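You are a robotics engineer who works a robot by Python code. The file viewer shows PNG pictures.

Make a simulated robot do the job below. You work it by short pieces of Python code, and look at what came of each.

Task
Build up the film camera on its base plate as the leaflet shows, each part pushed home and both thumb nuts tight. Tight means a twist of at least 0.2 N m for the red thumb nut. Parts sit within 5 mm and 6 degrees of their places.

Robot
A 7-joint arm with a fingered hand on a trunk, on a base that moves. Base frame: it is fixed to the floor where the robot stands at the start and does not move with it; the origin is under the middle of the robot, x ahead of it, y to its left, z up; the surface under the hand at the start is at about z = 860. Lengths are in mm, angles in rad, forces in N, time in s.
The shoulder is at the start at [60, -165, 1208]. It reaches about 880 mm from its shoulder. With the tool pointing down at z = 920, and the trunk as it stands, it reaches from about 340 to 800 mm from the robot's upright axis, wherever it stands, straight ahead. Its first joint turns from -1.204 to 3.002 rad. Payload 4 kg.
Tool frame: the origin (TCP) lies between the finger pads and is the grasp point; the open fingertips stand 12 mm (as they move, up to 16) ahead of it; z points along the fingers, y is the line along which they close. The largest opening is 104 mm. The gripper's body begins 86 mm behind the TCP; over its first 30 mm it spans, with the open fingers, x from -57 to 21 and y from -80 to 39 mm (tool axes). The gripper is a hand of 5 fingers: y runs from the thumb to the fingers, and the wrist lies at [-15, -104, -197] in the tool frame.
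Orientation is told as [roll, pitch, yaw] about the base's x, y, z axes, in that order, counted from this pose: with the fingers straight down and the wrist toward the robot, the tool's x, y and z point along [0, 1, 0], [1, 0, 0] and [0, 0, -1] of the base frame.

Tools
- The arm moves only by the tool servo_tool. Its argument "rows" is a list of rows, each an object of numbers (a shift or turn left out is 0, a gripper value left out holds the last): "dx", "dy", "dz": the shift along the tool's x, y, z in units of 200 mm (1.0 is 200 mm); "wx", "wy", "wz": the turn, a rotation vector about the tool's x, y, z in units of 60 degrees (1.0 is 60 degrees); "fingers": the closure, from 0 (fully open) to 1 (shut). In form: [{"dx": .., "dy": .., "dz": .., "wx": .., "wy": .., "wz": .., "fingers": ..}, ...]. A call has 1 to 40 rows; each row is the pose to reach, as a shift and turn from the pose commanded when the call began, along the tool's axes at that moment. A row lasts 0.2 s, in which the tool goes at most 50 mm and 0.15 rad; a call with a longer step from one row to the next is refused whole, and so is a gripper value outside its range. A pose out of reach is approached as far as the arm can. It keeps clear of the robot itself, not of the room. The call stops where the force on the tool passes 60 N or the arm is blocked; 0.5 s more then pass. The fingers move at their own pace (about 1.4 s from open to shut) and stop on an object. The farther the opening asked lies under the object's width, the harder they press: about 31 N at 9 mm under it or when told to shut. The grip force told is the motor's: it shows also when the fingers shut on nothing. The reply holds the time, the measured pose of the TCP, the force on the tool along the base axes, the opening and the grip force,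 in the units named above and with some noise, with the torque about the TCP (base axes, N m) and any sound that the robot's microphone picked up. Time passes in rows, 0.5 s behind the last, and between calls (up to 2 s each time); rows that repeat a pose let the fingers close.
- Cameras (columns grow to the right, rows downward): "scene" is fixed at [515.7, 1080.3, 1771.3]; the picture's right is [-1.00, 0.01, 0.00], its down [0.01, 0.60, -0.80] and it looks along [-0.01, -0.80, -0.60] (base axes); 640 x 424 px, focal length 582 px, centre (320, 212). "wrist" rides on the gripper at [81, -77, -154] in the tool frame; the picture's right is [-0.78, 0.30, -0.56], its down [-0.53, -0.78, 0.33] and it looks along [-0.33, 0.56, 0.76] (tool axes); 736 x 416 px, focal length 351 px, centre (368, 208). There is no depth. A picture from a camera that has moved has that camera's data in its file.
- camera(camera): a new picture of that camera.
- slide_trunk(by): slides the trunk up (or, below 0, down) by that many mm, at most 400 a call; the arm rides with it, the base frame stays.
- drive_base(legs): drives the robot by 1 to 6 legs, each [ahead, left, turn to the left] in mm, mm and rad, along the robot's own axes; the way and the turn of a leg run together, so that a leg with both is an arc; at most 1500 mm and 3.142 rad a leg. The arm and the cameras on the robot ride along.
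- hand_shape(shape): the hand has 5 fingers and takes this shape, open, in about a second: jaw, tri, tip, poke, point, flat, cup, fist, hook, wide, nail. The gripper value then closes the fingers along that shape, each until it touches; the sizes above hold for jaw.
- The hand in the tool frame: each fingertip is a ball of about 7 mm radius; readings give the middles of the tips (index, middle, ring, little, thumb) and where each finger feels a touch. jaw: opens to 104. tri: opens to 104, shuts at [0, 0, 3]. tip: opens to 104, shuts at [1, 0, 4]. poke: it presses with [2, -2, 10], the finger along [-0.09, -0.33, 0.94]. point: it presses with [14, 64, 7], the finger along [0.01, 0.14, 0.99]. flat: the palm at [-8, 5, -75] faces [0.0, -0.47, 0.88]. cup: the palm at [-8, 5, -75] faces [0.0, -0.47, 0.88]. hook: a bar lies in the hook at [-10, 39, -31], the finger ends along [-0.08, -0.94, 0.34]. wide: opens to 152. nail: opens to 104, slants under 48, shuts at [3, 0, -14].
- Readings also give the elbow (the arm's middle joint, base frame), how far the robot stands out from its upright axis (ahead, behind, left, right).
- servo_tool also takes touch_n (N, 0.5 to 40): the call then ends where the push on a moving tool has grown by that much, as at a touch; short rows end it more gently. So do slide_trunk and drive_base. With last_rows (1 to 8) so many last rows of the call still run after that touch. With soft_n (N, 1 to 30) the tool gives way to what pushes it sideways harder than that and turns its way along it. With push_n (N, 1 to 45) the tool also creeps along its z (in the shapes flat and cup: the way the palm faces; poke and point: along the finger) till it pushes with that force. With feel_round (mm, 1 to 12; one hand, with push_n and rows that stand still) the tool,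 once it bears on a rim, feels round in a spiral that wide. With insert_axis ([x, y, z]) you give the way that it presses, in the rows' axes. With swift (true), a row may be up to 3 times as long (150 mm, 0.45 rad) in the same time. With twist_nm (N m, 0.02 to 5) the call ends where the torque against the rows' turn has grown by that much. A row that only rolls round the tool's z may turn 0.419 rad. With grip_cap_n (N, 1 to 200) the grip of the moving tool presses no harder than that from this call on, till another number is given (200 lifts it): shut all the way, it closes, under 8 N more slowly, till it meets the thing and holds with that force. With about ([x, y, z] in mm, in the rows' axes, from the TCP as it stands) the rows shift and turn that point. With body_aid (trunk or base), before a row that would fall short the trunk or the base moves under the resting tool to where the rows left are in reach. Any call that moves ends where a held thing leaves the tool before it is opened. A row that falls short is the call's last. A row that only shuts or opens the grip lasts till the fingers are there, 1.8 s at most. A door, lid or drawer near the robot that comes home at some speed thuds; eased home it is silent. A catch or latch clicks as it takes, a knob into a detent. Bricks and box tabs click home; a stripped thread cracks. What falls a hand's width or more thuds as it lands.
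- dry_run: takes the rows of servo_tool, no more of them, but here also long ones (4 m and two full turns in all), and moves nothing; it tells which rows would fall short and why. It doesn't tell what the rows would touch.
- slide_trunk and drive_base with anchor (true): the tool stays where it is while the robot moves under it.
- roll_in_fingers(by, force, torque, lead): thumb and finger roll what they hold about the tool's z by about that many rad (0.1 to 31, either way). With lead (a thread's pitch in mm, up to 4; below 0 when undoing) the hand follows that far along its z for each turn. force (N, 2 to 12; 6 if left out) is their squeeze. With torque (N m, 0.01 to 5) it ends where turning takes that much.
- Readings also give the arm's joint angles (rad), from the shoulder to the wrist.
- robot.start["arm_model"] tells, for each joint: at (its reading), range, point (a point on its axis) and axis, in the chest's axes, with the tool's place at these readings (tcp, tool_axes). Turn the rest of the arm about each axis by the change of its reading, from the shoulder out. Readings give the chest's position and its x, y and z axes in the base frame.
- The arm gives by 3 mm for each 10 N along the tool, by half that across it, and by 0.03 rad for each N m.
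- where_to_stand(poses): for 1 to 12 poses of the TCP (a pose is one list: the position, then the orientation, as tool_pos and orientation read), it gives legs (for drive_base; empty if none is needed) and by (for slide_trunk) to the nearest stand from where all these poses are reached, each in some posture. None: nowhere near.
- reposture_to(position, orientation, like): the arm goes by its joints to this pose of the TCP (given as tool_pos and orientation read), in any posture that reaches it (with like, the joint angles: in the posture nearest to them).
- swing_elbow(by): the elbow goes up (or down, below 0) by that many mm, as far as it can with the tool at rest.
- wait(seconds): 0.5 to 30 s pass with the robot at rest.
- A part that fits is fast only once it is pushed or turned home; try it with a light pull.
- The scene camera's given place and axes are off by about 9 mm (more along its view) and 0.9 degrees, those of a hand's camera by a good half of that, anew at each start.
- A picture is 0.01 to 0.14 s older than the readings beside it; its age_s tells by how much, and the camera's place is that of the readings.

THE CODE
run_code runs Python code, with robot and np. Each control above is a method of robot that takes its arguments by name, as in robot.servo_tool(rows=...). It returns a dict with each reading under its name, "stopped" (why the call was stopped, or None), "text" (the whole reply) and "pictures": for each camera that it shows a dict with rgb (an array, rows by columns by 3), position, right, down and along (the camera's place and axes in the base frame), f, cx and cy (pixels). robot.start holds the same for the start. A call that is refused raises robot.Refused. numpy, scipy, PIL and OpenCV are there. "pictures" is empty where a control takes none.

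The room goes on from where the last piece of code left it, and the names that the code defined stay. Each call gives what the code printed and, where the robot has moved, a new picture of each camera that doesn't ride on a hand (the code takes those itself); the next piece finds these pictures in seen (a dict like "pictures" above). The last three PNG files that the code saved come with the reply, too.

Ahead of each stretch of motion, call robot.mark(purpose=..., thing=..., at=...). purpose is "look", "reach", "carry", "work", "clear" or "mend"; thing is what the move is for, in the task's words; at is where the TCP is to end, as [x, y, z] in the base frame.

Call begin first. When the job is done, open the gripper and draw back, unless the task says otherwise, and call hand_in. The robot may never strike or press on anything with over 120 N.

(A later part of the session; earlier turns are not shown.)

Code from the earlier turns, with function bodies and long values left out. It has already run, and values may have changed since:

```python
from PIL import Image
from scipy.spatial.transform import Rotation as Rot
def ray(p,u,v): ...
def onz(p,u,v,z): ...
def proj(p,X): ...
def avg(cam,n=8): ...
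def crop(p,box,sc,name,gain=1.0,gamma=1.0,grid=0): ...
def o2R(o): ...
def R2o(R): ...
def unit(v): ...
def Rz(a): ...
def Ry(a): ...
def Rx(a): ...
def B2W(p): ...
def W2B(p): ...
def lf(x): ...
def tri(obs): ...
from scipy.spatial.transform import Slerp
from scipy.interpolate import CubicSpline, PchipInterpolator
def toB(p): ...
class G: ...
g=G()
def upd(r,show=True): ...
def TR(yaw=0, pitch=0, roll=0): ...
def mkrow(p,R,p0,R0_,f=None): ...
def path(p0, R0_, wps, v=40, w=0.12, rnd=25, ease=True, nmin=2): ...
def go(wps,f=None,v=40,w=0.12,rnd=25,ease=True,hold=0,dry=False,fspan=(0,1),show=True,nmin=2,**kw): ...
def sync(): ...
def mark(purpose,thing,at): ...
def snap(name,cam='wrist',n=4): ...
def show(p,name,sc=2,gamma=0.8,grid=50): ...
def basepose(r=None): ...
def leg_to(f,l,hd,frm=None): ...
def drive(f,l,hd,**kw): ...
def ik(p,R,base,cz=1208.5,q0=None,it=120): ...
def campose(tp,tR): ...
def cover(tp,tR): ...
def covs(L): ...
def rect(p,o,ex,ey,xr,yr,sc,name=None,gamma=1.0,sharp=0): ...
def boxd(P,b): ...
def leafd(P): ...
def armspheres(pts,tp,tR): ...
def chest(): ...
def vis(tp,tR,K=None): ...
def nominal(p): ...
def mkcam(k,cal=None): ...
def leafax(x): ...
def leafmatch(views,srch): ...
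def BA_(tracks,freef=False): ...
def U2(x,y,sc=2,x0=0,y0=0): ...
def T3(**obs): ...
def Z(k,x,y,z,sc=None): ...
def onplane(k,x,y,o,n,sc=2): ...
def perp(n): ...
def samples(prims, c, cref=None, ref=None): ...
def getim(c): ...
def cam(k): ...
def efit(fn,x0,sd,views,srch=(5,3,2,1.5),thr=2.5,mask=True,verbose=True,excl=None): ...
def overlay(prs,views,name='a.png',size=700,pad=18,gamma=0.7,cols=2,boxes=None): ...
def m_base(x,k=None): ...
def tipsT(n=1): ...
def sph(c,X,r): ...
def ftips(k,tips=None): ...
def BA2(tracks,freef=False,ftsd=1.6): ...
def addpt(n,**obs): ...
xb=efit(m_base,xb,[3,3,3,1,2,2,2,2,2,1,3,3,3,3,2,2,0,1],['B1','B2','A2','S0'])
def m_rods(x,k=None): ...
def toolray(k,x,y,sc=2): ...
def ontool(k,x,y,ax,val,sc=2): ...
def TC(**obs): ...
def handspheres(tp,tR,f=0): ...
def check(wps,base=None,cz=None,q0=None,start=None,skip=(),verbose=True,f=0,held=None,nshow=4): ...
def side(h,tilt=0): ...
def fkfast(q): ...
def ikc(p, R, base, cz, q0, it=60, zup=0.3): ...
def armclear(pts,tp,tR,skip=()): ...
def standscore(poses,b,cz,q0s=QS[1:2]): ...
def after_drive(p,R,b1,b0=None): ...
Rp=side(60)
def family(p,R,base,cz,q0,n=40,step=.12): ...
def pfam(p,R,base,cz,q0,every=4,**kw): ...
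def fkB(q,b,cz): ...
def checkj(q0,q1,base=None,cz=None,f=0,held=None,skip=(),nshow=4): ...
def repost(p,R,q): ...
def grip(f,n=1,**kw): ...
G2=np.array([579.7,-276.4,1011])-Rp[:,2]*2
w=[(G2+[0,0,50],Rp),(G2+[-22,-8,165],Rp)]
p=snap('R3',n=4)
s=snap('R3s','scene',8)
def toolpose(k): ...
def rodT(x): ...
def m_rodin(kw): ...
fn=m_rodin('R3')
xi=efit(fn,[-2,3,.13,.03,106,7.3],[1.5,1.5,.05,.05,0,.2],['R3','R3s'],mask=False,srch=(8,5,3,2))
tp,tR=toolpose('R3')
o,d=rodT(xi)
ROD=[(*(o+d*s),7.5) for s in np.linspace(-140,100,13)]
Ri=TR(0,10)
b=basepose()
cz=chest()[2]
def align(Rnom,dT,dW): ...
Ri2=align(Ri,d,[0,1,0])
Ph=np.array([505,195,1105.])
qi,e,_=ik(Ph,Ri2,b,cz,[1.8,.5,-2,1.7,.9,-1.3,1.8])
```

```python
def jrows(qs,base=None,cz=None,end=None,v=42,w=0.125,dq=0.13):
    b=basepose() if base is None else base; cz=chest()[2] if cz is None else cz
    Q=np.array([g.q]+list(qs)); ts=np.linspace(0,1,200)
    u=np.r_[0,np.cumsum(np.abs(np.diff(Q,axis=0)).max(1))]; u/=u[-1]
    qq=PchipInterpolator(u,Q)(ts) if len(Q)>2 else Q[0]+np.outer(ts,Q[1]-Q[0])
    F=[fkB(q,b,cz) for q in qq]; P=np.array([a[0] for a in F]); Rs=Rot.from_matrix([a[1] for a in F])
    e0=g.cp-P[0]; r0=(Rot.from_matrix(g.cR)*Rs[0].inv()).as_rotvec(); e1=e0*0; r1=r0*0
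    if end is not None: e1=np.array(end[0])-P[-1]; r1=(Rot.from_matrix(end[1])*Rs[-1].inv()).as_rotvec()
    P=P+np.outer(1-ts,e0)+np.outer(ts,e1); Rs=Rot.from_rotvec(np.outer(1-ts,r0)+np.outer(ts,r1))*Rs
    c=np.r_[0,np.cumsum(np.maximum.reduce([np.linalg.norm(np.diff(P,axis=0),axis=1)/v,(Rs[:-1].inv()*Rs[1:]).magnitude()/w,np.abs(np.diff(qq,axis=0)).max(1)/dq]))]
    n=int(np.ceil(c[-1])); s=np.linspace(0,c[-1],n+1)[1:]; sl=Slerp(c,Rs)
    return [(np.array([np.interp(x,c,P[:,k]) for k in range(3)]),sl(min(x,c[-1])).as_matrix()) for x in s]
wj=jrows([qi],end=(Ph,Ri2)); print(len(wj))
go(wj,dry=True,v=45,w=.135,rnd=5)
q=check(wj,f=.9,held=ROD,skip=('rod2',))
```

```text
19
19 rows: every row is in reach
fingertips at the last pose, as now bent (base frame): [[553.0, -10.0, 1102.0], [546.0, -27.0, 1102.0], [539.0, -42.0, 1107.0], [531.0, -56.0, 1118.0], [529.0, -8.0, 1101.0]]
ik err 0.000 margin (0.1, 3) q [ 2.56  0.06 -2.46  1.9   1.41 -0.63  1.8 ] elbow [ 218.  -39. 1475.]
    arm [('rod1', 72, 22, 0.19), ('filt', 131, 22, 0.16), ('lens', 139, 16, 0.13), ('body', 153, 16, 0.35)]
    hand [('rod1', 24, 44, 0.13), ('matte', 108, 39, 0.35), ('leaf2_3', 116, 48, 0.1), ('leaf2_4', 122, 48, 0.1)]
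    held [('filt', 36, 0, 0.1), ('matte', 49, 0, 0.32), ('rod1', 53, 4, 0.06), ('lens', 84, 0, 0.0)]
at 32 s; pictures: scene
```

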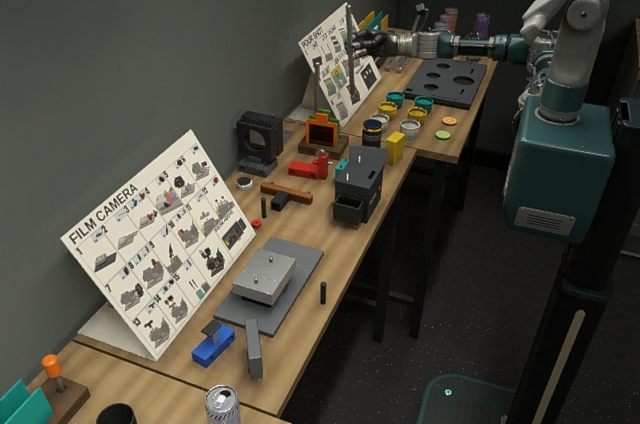

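```python
def runposes(poses,f=None,**kw):
    rows=[mkrow(p,R,g.cp,g.cR,f) for p,R in poses]; r=upd(robot.servo_tool(rows=rows,**kw))
    if f is not None: g.f=f
    if r['stopped']: sync()
    else: g.cp,g.cR=np.array(poses[-1][0],float),poses[-1][1]
    print('q',g.q.round(2),'elbow',W2B(r['elbow']).round()); return r
wj=[(p+[0,0,12*np.sin(np.pi*min(1,(i+1)/10))],R) for i,(p,R) in enumerate(wj)]
runposes(wj[:11]);
```

```text
t 34.7 p [ 623.9  113.6 1153.8] rpy [ 52.5  -8.3 -18. ] F [-0.4  0.  -0.1] T [0.01 0.03 0.02] open 4.1 grip 30.3 | stop: None
    touch: [[5.1, 6.3, 4.0], [-10.4, 3.6, 3.6], [-25.9, 2.7, 2.5], -, [-0.5, -9.1, 2.9]] | joints allow a turn about the tool's z of: [2.618, -6.283] | stops so far: 1
q [ 1.96  0.78 -1.93  1.81  0.77 -0.6   2.23] elbow [ 269. -262. 1288.]
at 35 s; pictures: scene
```

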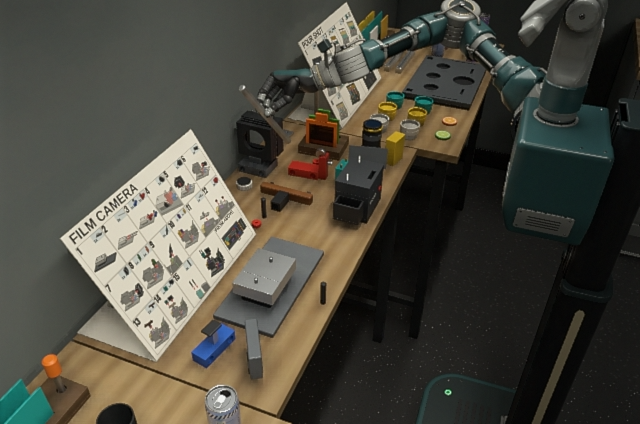

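```python
BF,BL,BZ,BY=xb[0],xb[1],xb[2],xb[3]; RP=Rz(BY)
def PL(f,l,z): return np.array([BF,BL,BZ])+RP@np.array([f,l,z],float)
AX=RP[:,1]; HF=PL(30,0,-14.7); HN=PL(-30,0,-14.7); print(HF,HN)
o,d=rodT(xi); Ri2=align(Ri,d,AX); tipT=o+d*106
Pq=HF-AX*18-Ri2@tipT
w=[wj[13],([535,190,1070],Ri2),(Pq+[0,-4,50],Ri2),(Pq,Ri2)]
check(w,f=.9,held=ROD)
go(w,v=40,w=.13); print(g.last.get('touch'),g.q)
p=snap('R4',n=4); s=snap('R4s','scene',8)
fn=m_rodin('R4')
xi=efit(fn,xi,[1.5,1.5,.05,.05,0,.2],['R4','R4s'],mask=False,srch=(8,5,3,2))
tp,tR=toolpose('R4'); o,d=rodT(xi)
overlay(lambda k:fn(xi,k)+[('circ',tp+tR@(o+d*106),tR@d,5.5),('circ',tp+tR@(o-d*144),tR@d,7.3)]+m_base(xb)[:1],['R4','R4s'],size=850)
print('tip',tp+tR@(o+d*106)-HF,'dir',tR@d)
```

```text
[527.63219167 325.33828529 915.39518268] [467.6322955  325.44990865 915.39518268]
ik err 0.000 margin (0.29, 3) q [ 1.89  0.19 -2.27  1.79  0.77 -0.98  1.98] elbow [ 344.  -77. 1290.]
    arm [('body', 33, 22, 0.95), ('block', 109, 23, 0.95), ('plate', 112, 22, 0.95), ('table', 120, 22, 0.95)]
    hand [('plate', 36, 52, 0.95), ('table', 45, 52, 0.95), ('body', 53, 51, 0.95), ('ant2', 69, 39, 0.95)]
    held [('block', 16, 12, 0.95), ('handle', 34, 1, 0.95), ('plate', 36, 8, 0.95), ('table', 48, 0, 0.95)]
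t 37.8 p [529.  203.4 920.1] rpy [  0.2 -10.    6.3] F [-0.2 -0.1 -1.5] T [ 0.04 -0.01  0.  ] open 2.6 grip 31.3 | stop: None
    touch: [[6.1, 3.4, 3.5], [-14.7, 2.4, 4.1], [-26.5, 2.2, 2.5], -, [-2.3, -11.7, 4.4]] | joints allow a turn about the tool's z of: [1.92, -1.047] | stops so far: 1
[[6.1, 3.4, 3.5], [-14.7, 2.4, 4.1], [-26.5, 2.2, 2.5], None, [-2.3, -11.7, 4.4]] [ 1.815  0.23  -2.171  1.796  0.745 -1.066  1.911]
fit [-7.59, 4.17, 0.19, 0.11, 106.0, 7.11] 
 +- [1.21, 2.46, 0.02, 0.05, 0.0, 0.19] {'R4': 49, 'R4s': 89} rms 1.01
tip [  3.87758559 -17.64514938  -7.79398176] dir [ 0.09066417  0.9934986  -0.06885157]
at 38 s; pictures: scene, a.png
```

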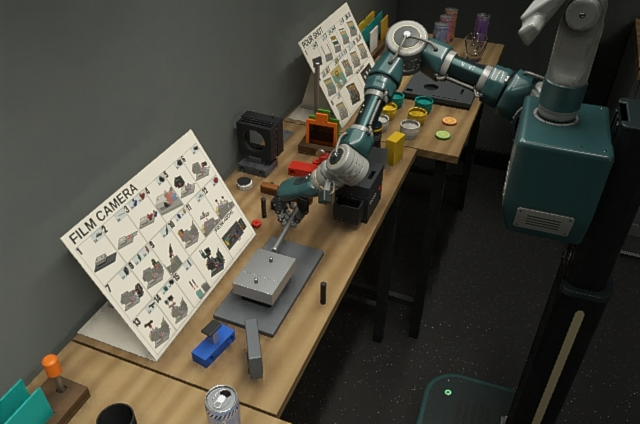

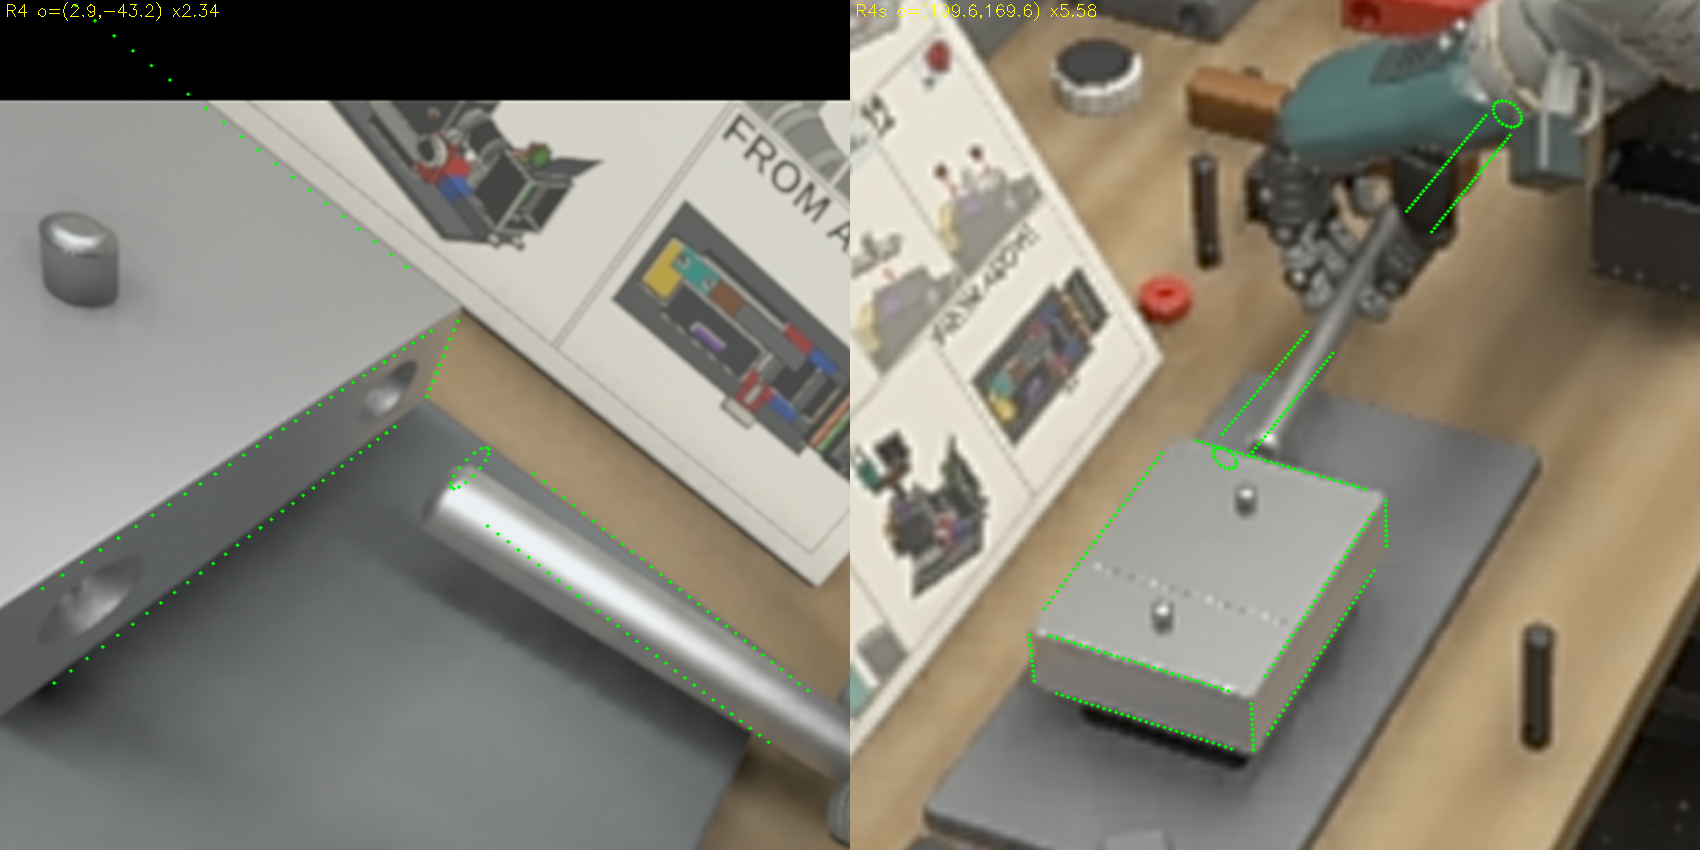

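```python
for r in g.log[-4:]: print(r['fingertips'],r['opening'])
print(TC(R4=(447,492,2.34,2.9+.5,-43.2+.5),R4s=(1265-850,445,5.58,199.6+.5,169.6+.5)))
def m_rodin(kw,tail=False):
    tp,tR=toolpose(kw)
    def fn(x,k=None):
        o,d=rodT(x); P=lambda s:tp+tR@(o+d*s)
        if k==kw: return [('sil',P(14),P(x[4]-1),x[5]),('sil',P(x[4]-250),P(-115),x[5])]
        return [('sil',P(10),P(x[4]-10),x[5])]
    return fn
fn=m_rodin('R4')
xi=efit(fn,[-4.6,3.5,0.02,0.0,106,7.3],[1.,1.,.05,.05,0,.1],['R4','R4s'],mask=False,srch=(5,3,2))
tp,tR=toolpose('R4'); o,d=rodT(xi)
overlay(lambda k:fn(xi,k)+[('circ',tp+tR@(o+d*106),tR@d,5.5),('circ',tp+tR@(o-d*144),tR@d,7.3)],['R4','R4s'],size=850)
print('tip',tp+tR@(o+d*106)-HF,'dir',tR@d)
```

```text
[[6.7, 8.7, 4.2], [-10.5, 11.0, 4.1], [-28.3, 9.0, 0.9], [-43.3, 4.3, -11.5], [-0.1, -13.6, 2.1]] 4.7
[[6.4, 10.5, 4.8], [-11.2, 7.9, 4.5], [-27.1, 6.7, -1.0], [-42.7, 3.7, -11.6], [2.1, -13.6, 2.4]] 4.1
[[5.1, 9.1, 3.8], [-11.2, 7.9, 4.5], [-27.5, 6.9, -0.1], [-42.7, 3.7, -11.6], [0.1, -13.8, 2.4]] 4.1
[[6.8, 7.2, 4.0], [-14.1, 7.9, 3.4], [-29.0, 5.8, 0.1], [-42.7, 3.7, -11.6], [-2.0, -16.5, 2.5]] 2.6
(array([515.1, 304.9, 918.9]), [0.3, 0.5])
fit [-5.76, 1.76, 0.0, -0.04, 106.0, 7.32] 
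 +- [0.73, 1.5, 0.01, 0.02, 0.0, 0.1] {'R4': 78, 'R4s': 49} rms 0.67
tip [-16.0217071  -17.54011615   6.40734783] dir [-0.11004685  0.99313309  0.03970335]
at 38 s; pictures: a.png
```

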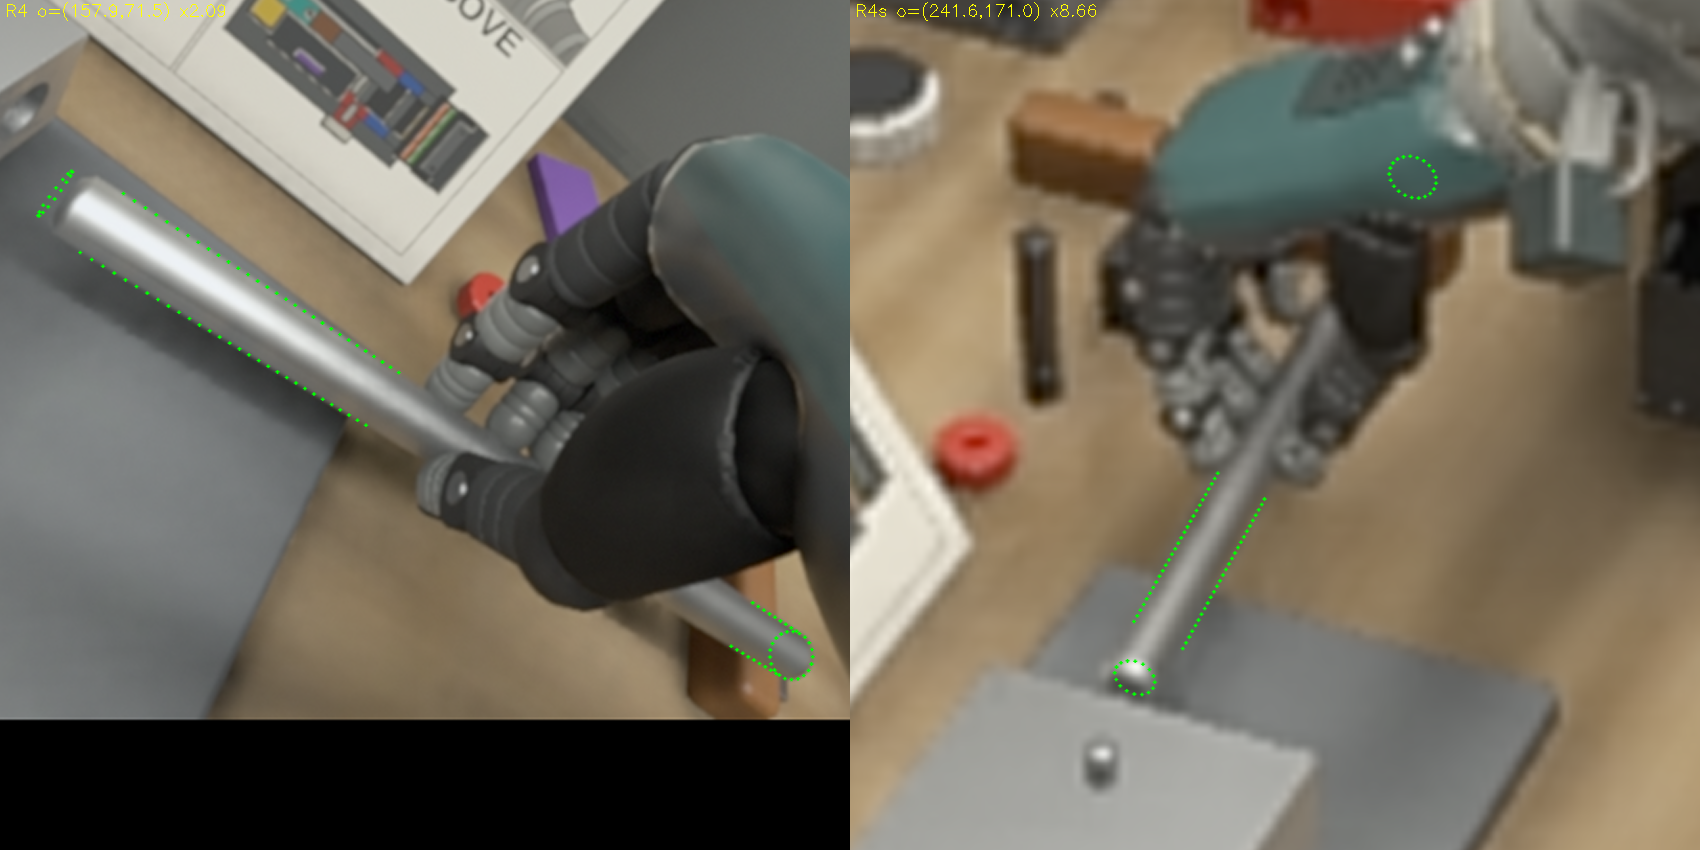

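```python
xr=efit(lambda x,k: [('sil',[x[0],x[1],1030 if k=='R1' else 900],[x[2],x[3],1112],x[4])] ,[579.5,-276.3,579.9,-276.8,7.3],[2,2,2,2,.5],['W0','R1','R0'],mask=False,srch=(2,1.5,1.5))
def m_rodw(x,k):
    a=np.array([x[0],x[1],x[2]]); d=unit([x[3],1,x[4]]); r=x[5]
    if g.pics[k]['cam']=='wrist': return [('sil',a-d*92,a-d*2,r),('sil',a-d*246,a-d*215,r),('circ',a-d*2.5,d,r)][:3]
    return [('sil',a-d*100,a-d*5,r)]
xw=efit(m_rodw,[515.1,305.5,918.9,-.085,0,xr[4]],[2,2,2,.03,.03,.03],['R4','R4s'],mask=False,srch=(2.5,2,1.5),thr=1.5)
overlay(lambda k:m_rodw(xw,k),['R4','R4s'],size=850,boxes={'R4':(150,120,330,300),'R4s':(255,205,305,260)})
print(xw[:3]-HF, g.R.T@(xw[:3]-g.p), g.R.T@unit([xw[3],1,xw[4]]))
```

```text
fit [580.42, -277.08, 580.59, -277.1, 7.71] 
 +- [0.54, 0.28, 0.52, 0.23, 0.09] {'W0': 60, 'R1': 53, 'R0': 22} rms 0.51
fit [512.63, 305.52, 921.42, -0.06, -0.03, 7.71] 
 +- [1.46, 0.44, 2.22, 0.02, 0.02, 0.06] {'R4': 65, 'R4s': 53} rms 0.81
[-15.00386112 -19.8137034    6.02175029] [103.28130942  -4.86149758  -1.88707876] [0.99826095 0.04171556 0.04165205]
at 38 s; pictures: a.png
```

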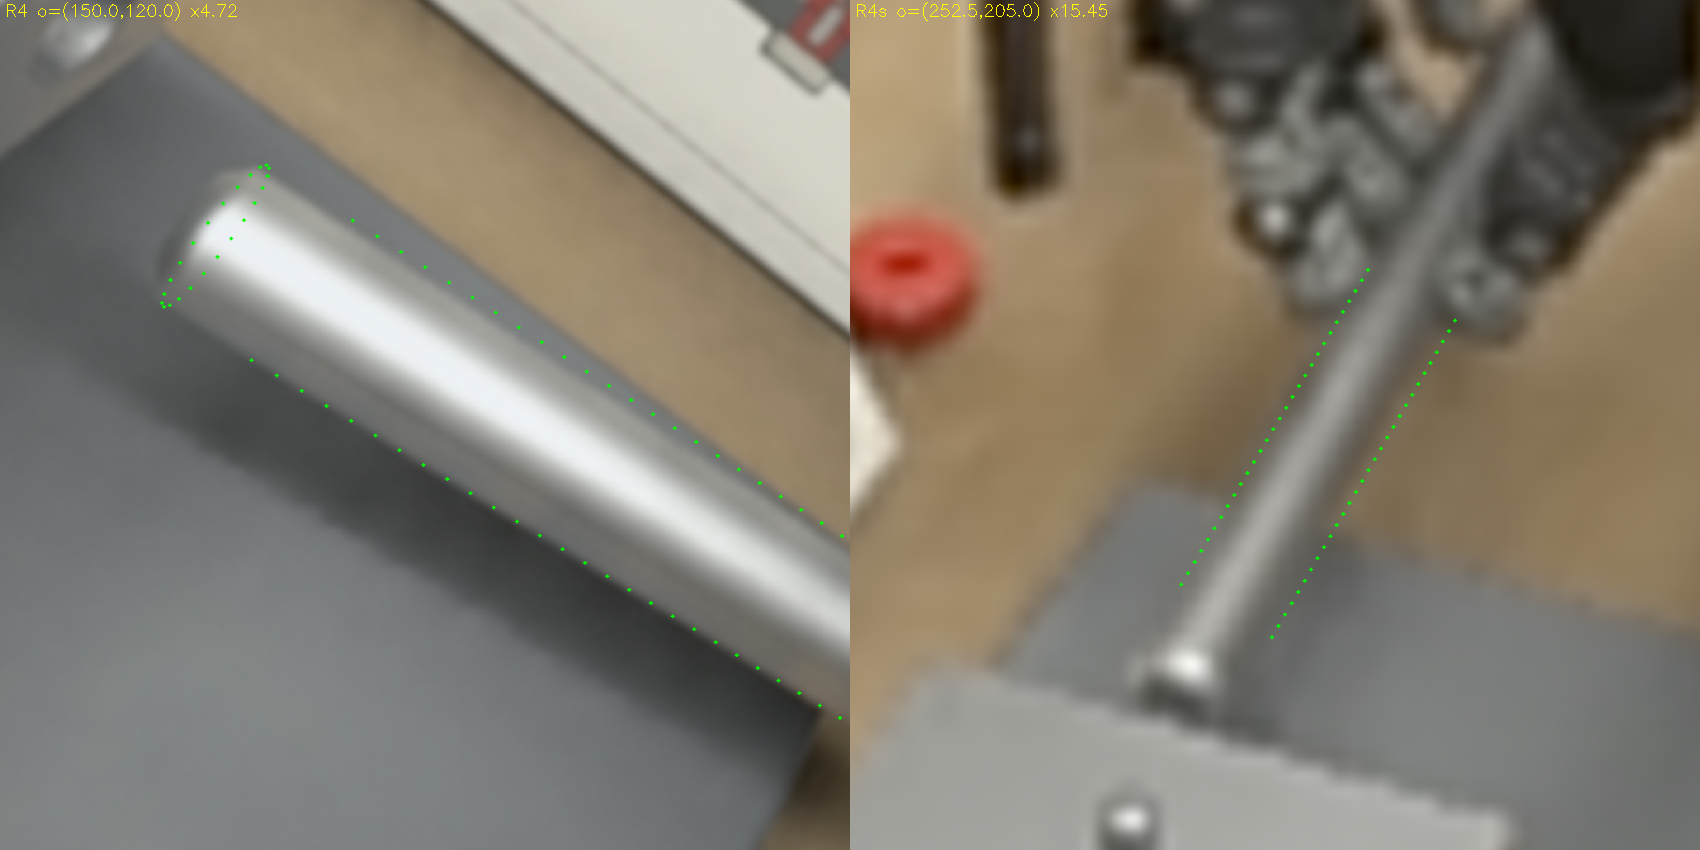

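```python
def OV(x,y,o,sc): return (x+0.5*sc,y+0.5*sc,sc,o[0],o[1])   # pixel of an overlay tile
X,e=TC(R4=OV(203,228,(150,120),4.72),R4s=OV(328,682,(252.5,205),15.45)); print(X,e,X-HF)
tp,tR=toolpose('R4'); tipT=tR.T@(X-tp); print('tip in tool',tipT)
# the grip point: on the wrist picture's plane of the rod, at the touches' depth
a=xw[:3]; dW=unit([xw[3],1,xw[4]]); c=cam('R4'); nT=tR.T@unit(np.cross(a-c['position'],dW)); cT=tR.T@(c['position']-tp)
y0=(nT@cT-nT[2]*3.5)/nT[1]; gT=np.array([0,y0,3.5]); d=unit(tipT-gT); print(gT,d,(tipT-cT)@nT)
Ri2=align(Ri,d,AX); Pq=HF-AX*17-Ri2@tipT
print(np.degrees(R2o(Ri2)),Pq, g.cp-g.p)
go((Pq,Ri2),v=15,w=.05); print(g.last['fingertips'],g.last['touch'])
p=snap('R5',n=4); s=snap('R5s','scene',12)
tp,tR=toolpose('R5'); a=tp+tR@tipT; dW=tR@d; xw=np.r_[a,dW[0]/dW[1],dW[2]/dW[1],7.6]
overlay(lambda k:m_rodw(xw,k)+[('circ',a,dW,5),('circ',HF,AX,7.7)],['R5','R5s'],size=850,boxes={'R5':(120,90,300,270),'R5s':(250,210,300,265)})
print(a-HF)
```

```text
[514.7 304.9 918.5] [0.0, 0.0] [-12.93219167 -20.43828529   3.10481732]
tip in tool [102.7015376   -3.0893982    1.55961424]
[ 0.         -4.19448292  3.5       ] [ 0.99976371  0.01075762 -0.01888898] -0.08242539338495103
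[-1.19099096 -9.99250243  0.51927987] [530.93231923 205.71736237 919.56916843] [ 0.67494228 -1.82906813 -1.80233611]
t 39.7 p [531.3 205.9 920.6] rpy [ -1.3 -10.    0.7] F [-0.1  0.4  0. ] T [-0.01 -0.01 -0.02] open 3.3 grip 31.1 | stop: None
    touch: [[6.7, 2.6, 3.8], [-8.4, 3.5, 5.7], [-30.4, 3.5, 7.6], -, [-2.4, -11.5, 3.7]] | joints allow a turn about the tool's z of: [1.92, -1.047] | stops so far: 1
[[6.8, 7.2, 4.0], [-9.5, 7.5, 3.9], [-28.2, 5.6, 0.6], [-42.7, 3.7, -11.6], [-2.9, -15.5, 3.0]] [[6.7, 2.6, 3.8], [-8.4, 3.5, 5.7], [-30.4, 3.5, 7.6], None, [-2.4, -11.5, 3.7]]
[ -0.11350888 -16.94188822   0.55847792]
at 40 s; pictures: scene, a.png
```

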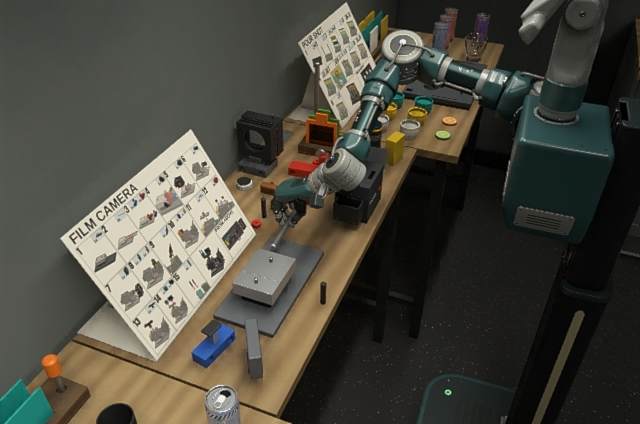

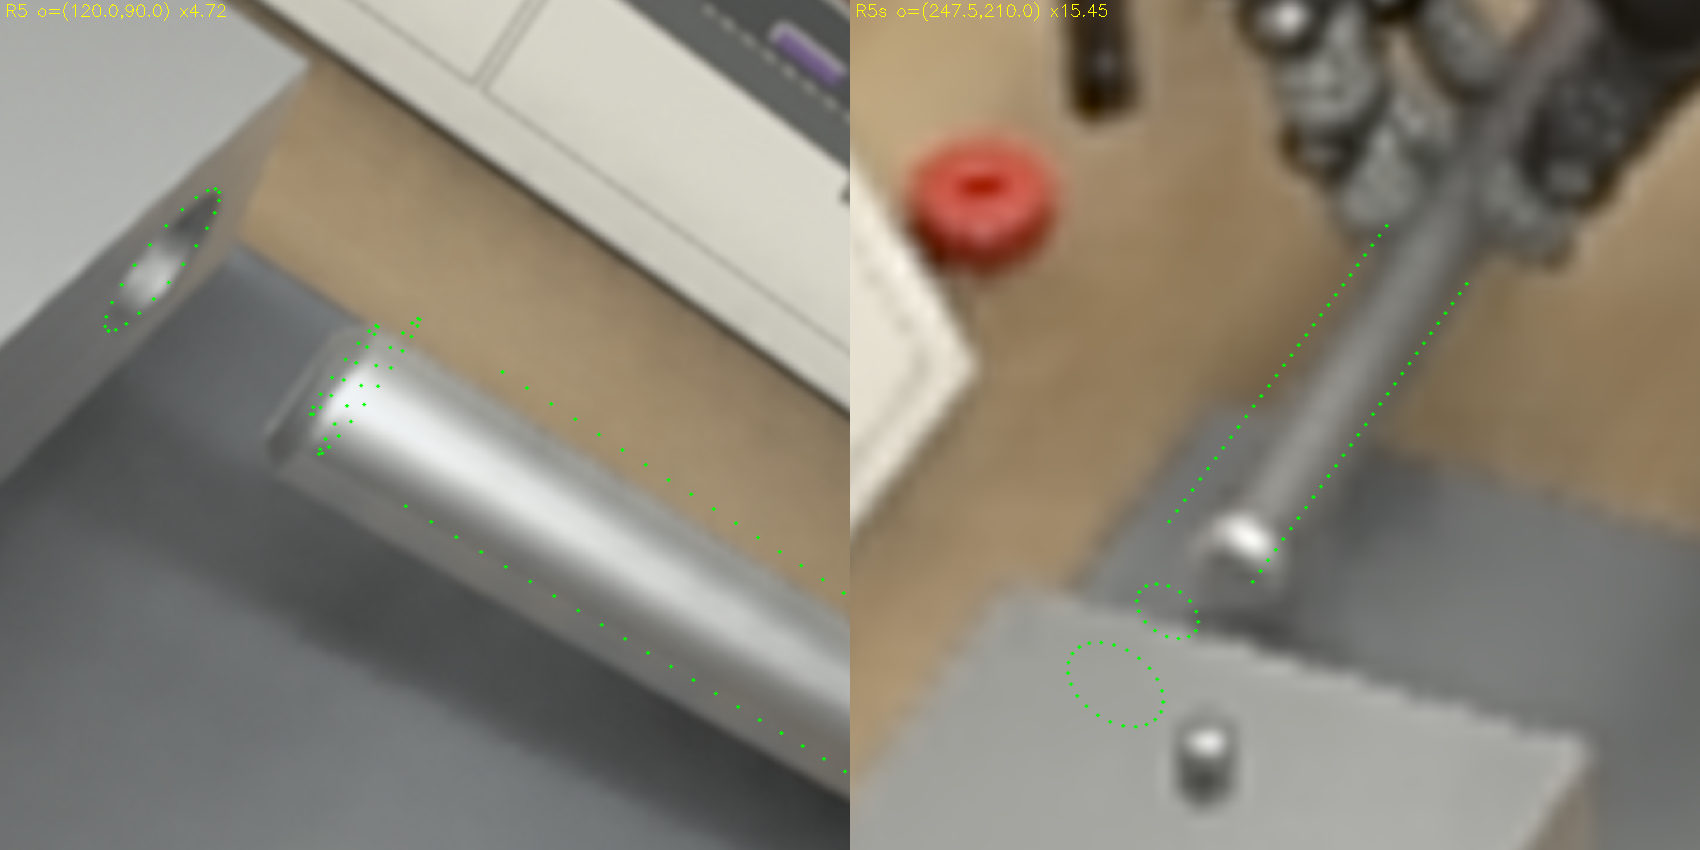

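```python
ims=[]
for i in range(4):
    r=robot.camera(camera='wrist'); ims.append(r['pictures']['wrist']['rgb'][110:330,150:480]); print(r['taken'],r['pictures']['wrist']['age_s'])
ims=[g.pics['R4']['rgb'][110:330,150:480],g.pics['R5']['rgb'][110:330,150:480]]+ims[2:]
Image.fromarray(np.vstack([np.hstack(ims[:2]),np.hstack(ims[2:])])).resize((1650,1100),Image.BICUBIC).save('a.png')
print(TC(R5=OV(305,392,(120,90),4.72),R5s=OV(1236-850,562,(247.5,210),15.45)),HF)
```

```text
0.103
 0.103
 0.103
 0.103
(array([514.9, 308.1, 928.1]), [0.4, 0.6]) [527.63219167 325.33828529 915.39518268]
at 40 s; pictures: a.png
```

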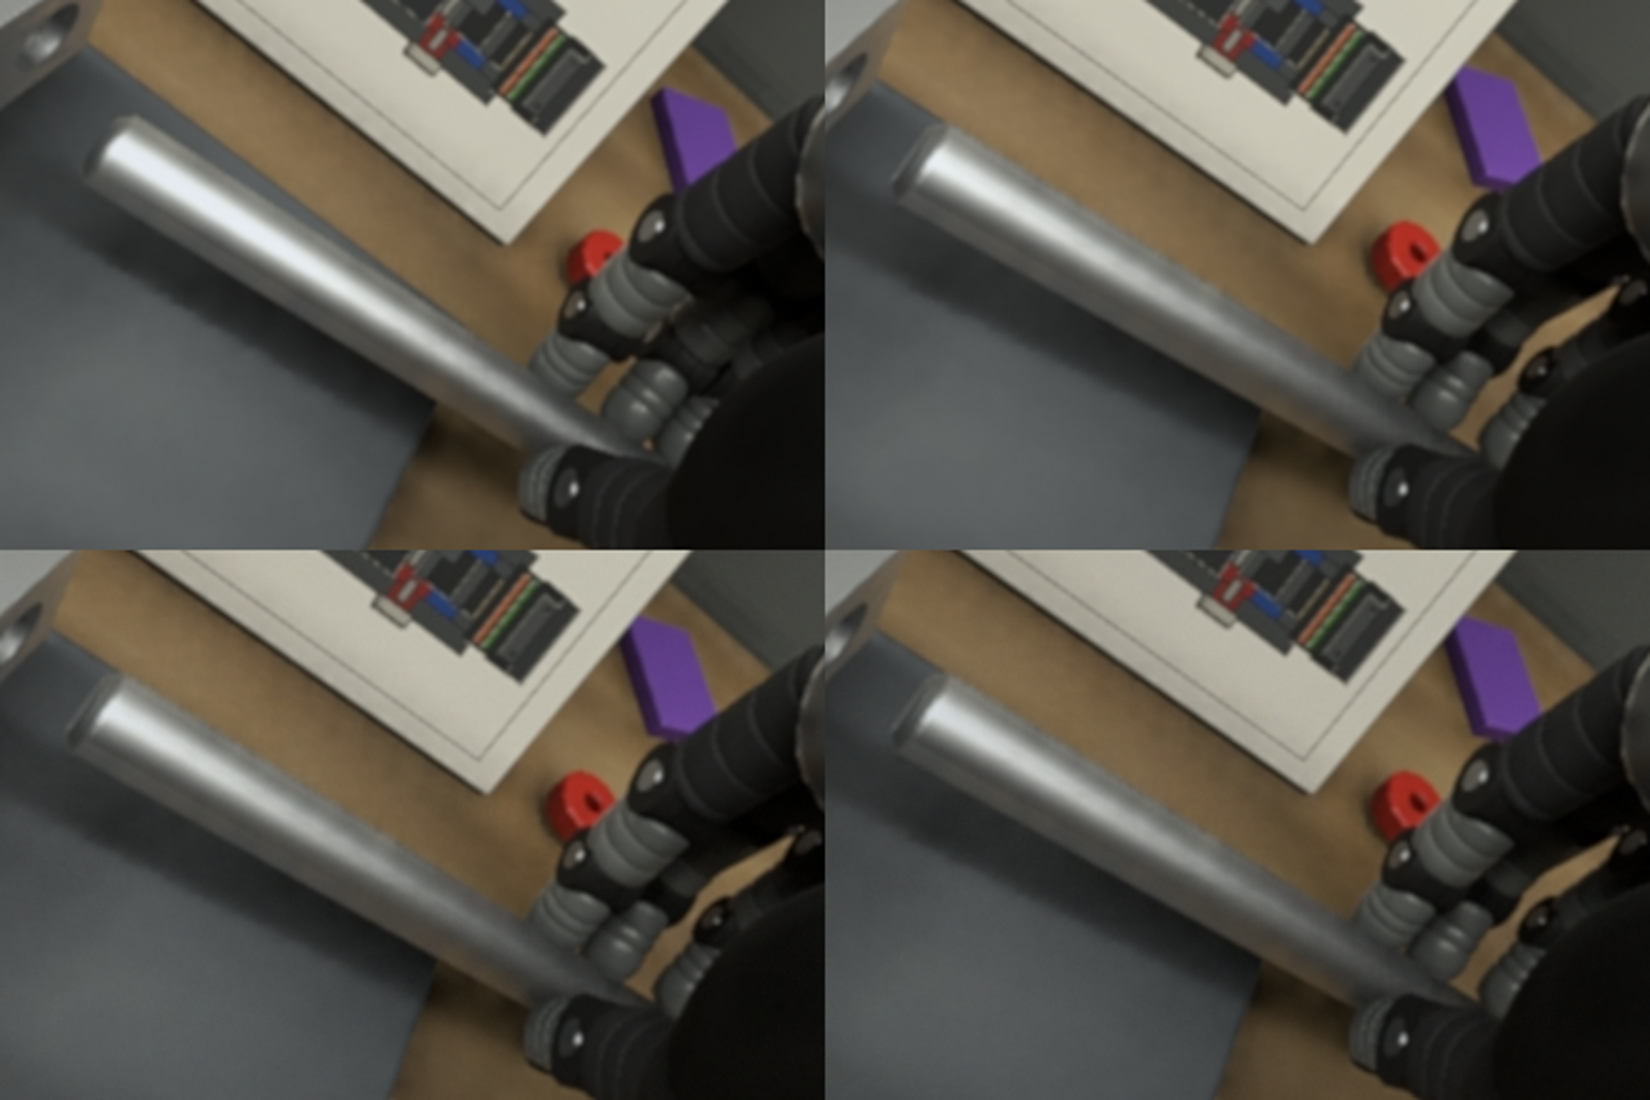

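```python
def rod_inhand(kw,X,z0):
    tp,tR=toolpose(kw); tipT=tR.T@(np.array(X)-tp); t=g.last['touch']; y0=(np.mean([a[1] for a in t[:2] if a])+t[4][1])/2
    d=unit(tipT-[0,y0,z0]); print('tip in tool',tipT.round(1),'dir',d.round(3),'tip-hole',(np.array(X)-HOLE).round(1)); return tipT,d
def rodlook(kw):
    p=snap(kw,n=4); s=snap(kw+'s','scene',12); print(g.last['fingertips'],g.last['touch'])
    tp,tR=toolpose(kw); a=tp+tR@tipT; dW=tR@d; xw=np.r_[a,dW[0]/dW[1],dW[2]/dW[1],7.6]
    u=proj(cam(kw),a).round(); v=proj(cam(kw+'s'),a).round(); g.ov={kw:u-[70,70],kw+'s':v-[20,30]}
    overlay(lambda k:m_rodw(xw,k)+[('circ',a,dW,5),('circ',HOLE,AX,7.7)],[kw,kw+'s'],size=850,boxes={kw:(*(u-70),*(u+100)),kw+'s':(*(v-[20,30]),*(v+[30,20]))})
    print('predicted tip-hole',(a-HOLE).round(1))
def rodtip(kw,a,b): X,e=TC(**{kw:OV(*a,g.ov[kw],5.0),kw+'s':OV(b[0]-850,b[1],g.ov[kw+'s'],17.0)}); print(X,e); return X
HOLE=HF
tipT,d=rod_inhand('R5',[514.9,308.1,928.1],4.6)
Ri2=align(Ri,d,AX); Pq=HF-AX*14-Ri2@tipT; print(np.degrees(R2o(Ri2)),Pq)
go((Pq,Ri2),v=15,w=.05,grip_cap_n=14); rodlook('R6')
```

```text
tip in tool [102.3 -13.4 -12.6] dir [ 0.982 -0.088 -0.165] tip-hole [-12.7 -17.2  12.7]
[ -8.60951805 -10.37385563  -5.2560688 ] [530.79848732 207.62329379 920.6297993 ]
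t 41.1 p [530.8 205.9 920.5] rpy [ -5.6 -10.1  -3. ] F [-0.8  0.6  0.7] T [-0.03 -0.   -0.04] open 0.2 grip 12.0 | stop: stopped in row 5: the held thing left the tool; the commanded pose is now the measured one
    joints allow a turn about the tool's z of: [1.92, -1.047] | stops so far: 1 | stopped in row 5: the held thing left the tool; the commanded pose is now the measured one
Traceback (most recent call last):
  File "code44", line 15, in <module>
    go((Pq,Ri2),v=15,w=.05,grip_cap_n=14); rodlook('R6')
                                           ~~~~~~~^^^^^^
  File "code44", line 6, in rodlook
    p=snap(kw,n=4); s=snap(kw+'s','scene',12); print(g.last['fingertips'],g.last['touch'])
                                                                          ~~~~~~^^^^^^^^^
KeyError: 'touch'
at 41 s; pictures: scene
```

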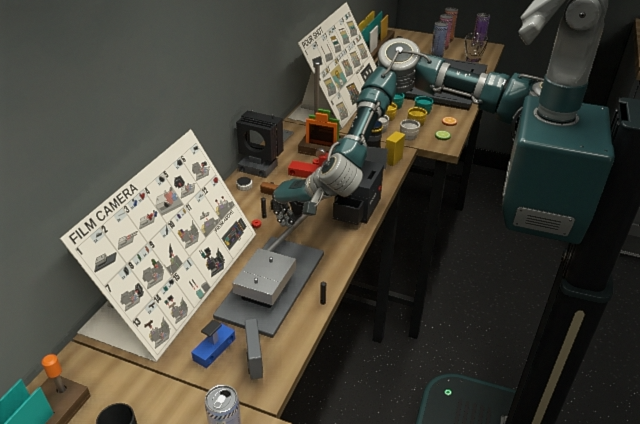

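```python
print(g.last['text'])
p=snap('R6b',n=2); s=snap('R6bs','scene',8)
show(g.pics['R6'],'a.png'); show(p,'b.png'); crop(s,(220,150,370,320),7,'c.png',gamma=.7)
```

```text
t: 41.1
tool_pos: [569.2, -13.9, 920.5]
orientation: [-0.098, -0.176, -0.446]
force: [-0.5, 0.9, 0.7]
ft_torque: [-0.03, 0.01, -0.04]
opening: 0.2
grasp_force: 12.0
shape: jaw
fingertips: [[5.5, 5.6, 3.7], [-11.0, 3.0, 4.5], [-27.5, 3.5, -0.7], [-43.3, 5.0, -12.1], [0.1, -6.5, 3.2]]
joint angles: [1.702, 0.162, -2.026, 1.695, 0.808, -1.358, 1.847]
elbow: [306.5, -201.9, 1231.0]
joints allow a turn about the tool's z of: [1.92, -1.047]
trunk travel left (down, up): [-694.0, 216.0]
robot x, y, heading: [1.9, 126.3, -0.355]
stands out: [619.0, 240.0, 240.0, 269.0]
chest position: [5.0, 121.0, 1199.1]
chest axes: [[0.9393, -0.343, -0.003], [0.343, 0.9393, 0.0014], [0.0023, -0.0023, 1.0]]
stops so far: 1
stopped in row 5: the held thing left the tool; the commanded pose is now the measured one
at 41 s; pictures: a.png, b.png, c.png
```

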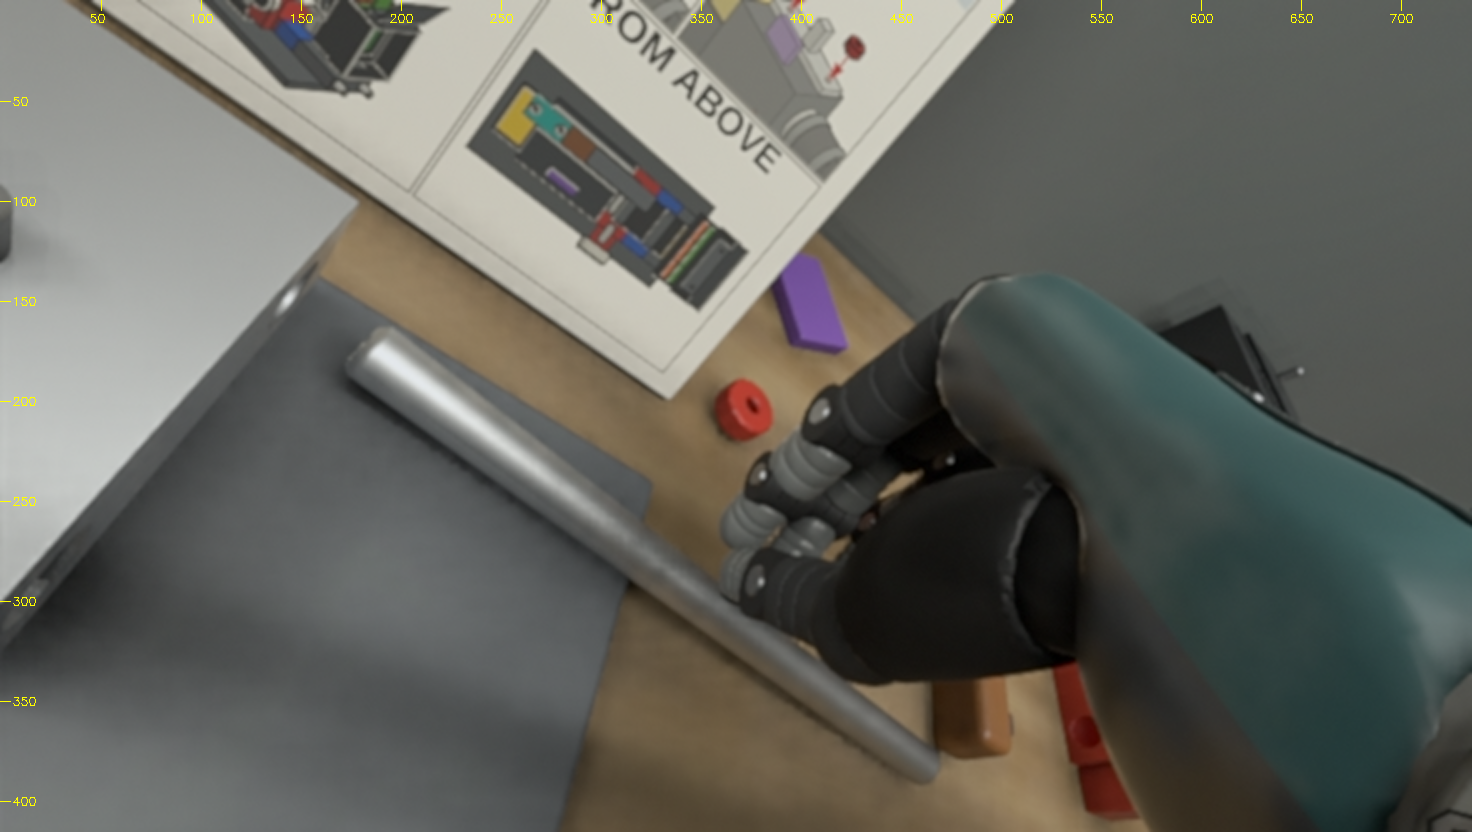

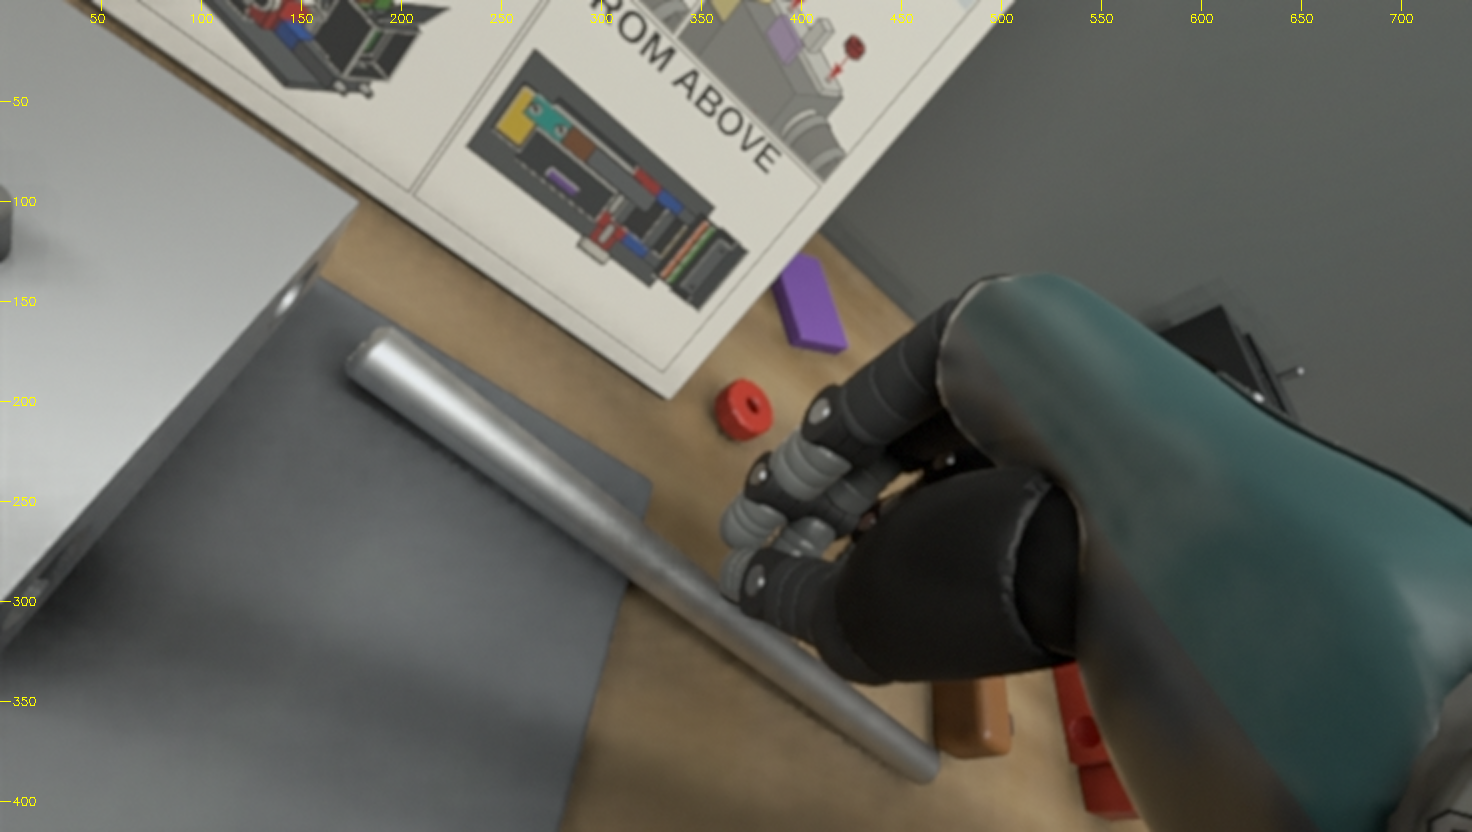

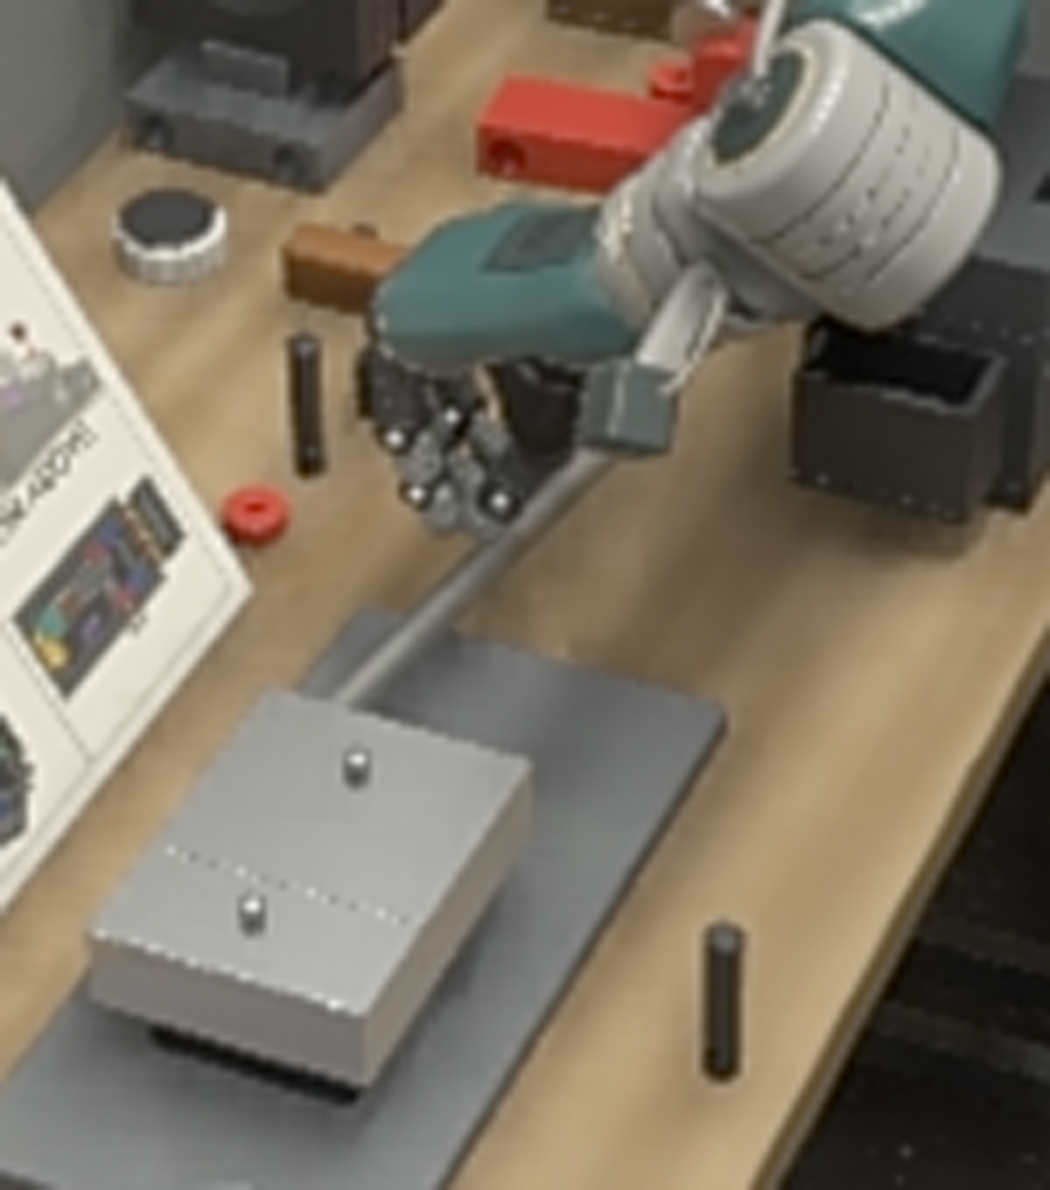

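```python
mark('mend','rod',[530,195,880])
upd(robot.hand_shape(shape='tri')); g.f=0; print(g.last['fingertips'])
p=snap('R7',n=3); s=snap('R7s','scene',8)
show(p,'a.png'); crop(s,(220,150,370,320),7,'c.png',gamma=.7)
```

```text
t 42.0 p [530.7 206.4 920.3] rpy [ -5.6 -10.1  -3. ] F [-0.6 -0.8  0.1] T [-0.01  0.02  0.02] open 98.2 grip 0.0 | stop: None
    stops so far: 1
[[7.8, 55.1, 4.9], [-8.8, 56.7, 5.3], [-24.6, -8.1, -53.5], [-35.6, -8.3, -58.7], [0.7, -54.6, 2.8]]
at 42 s; pictures: scene, a.png, c.png
```

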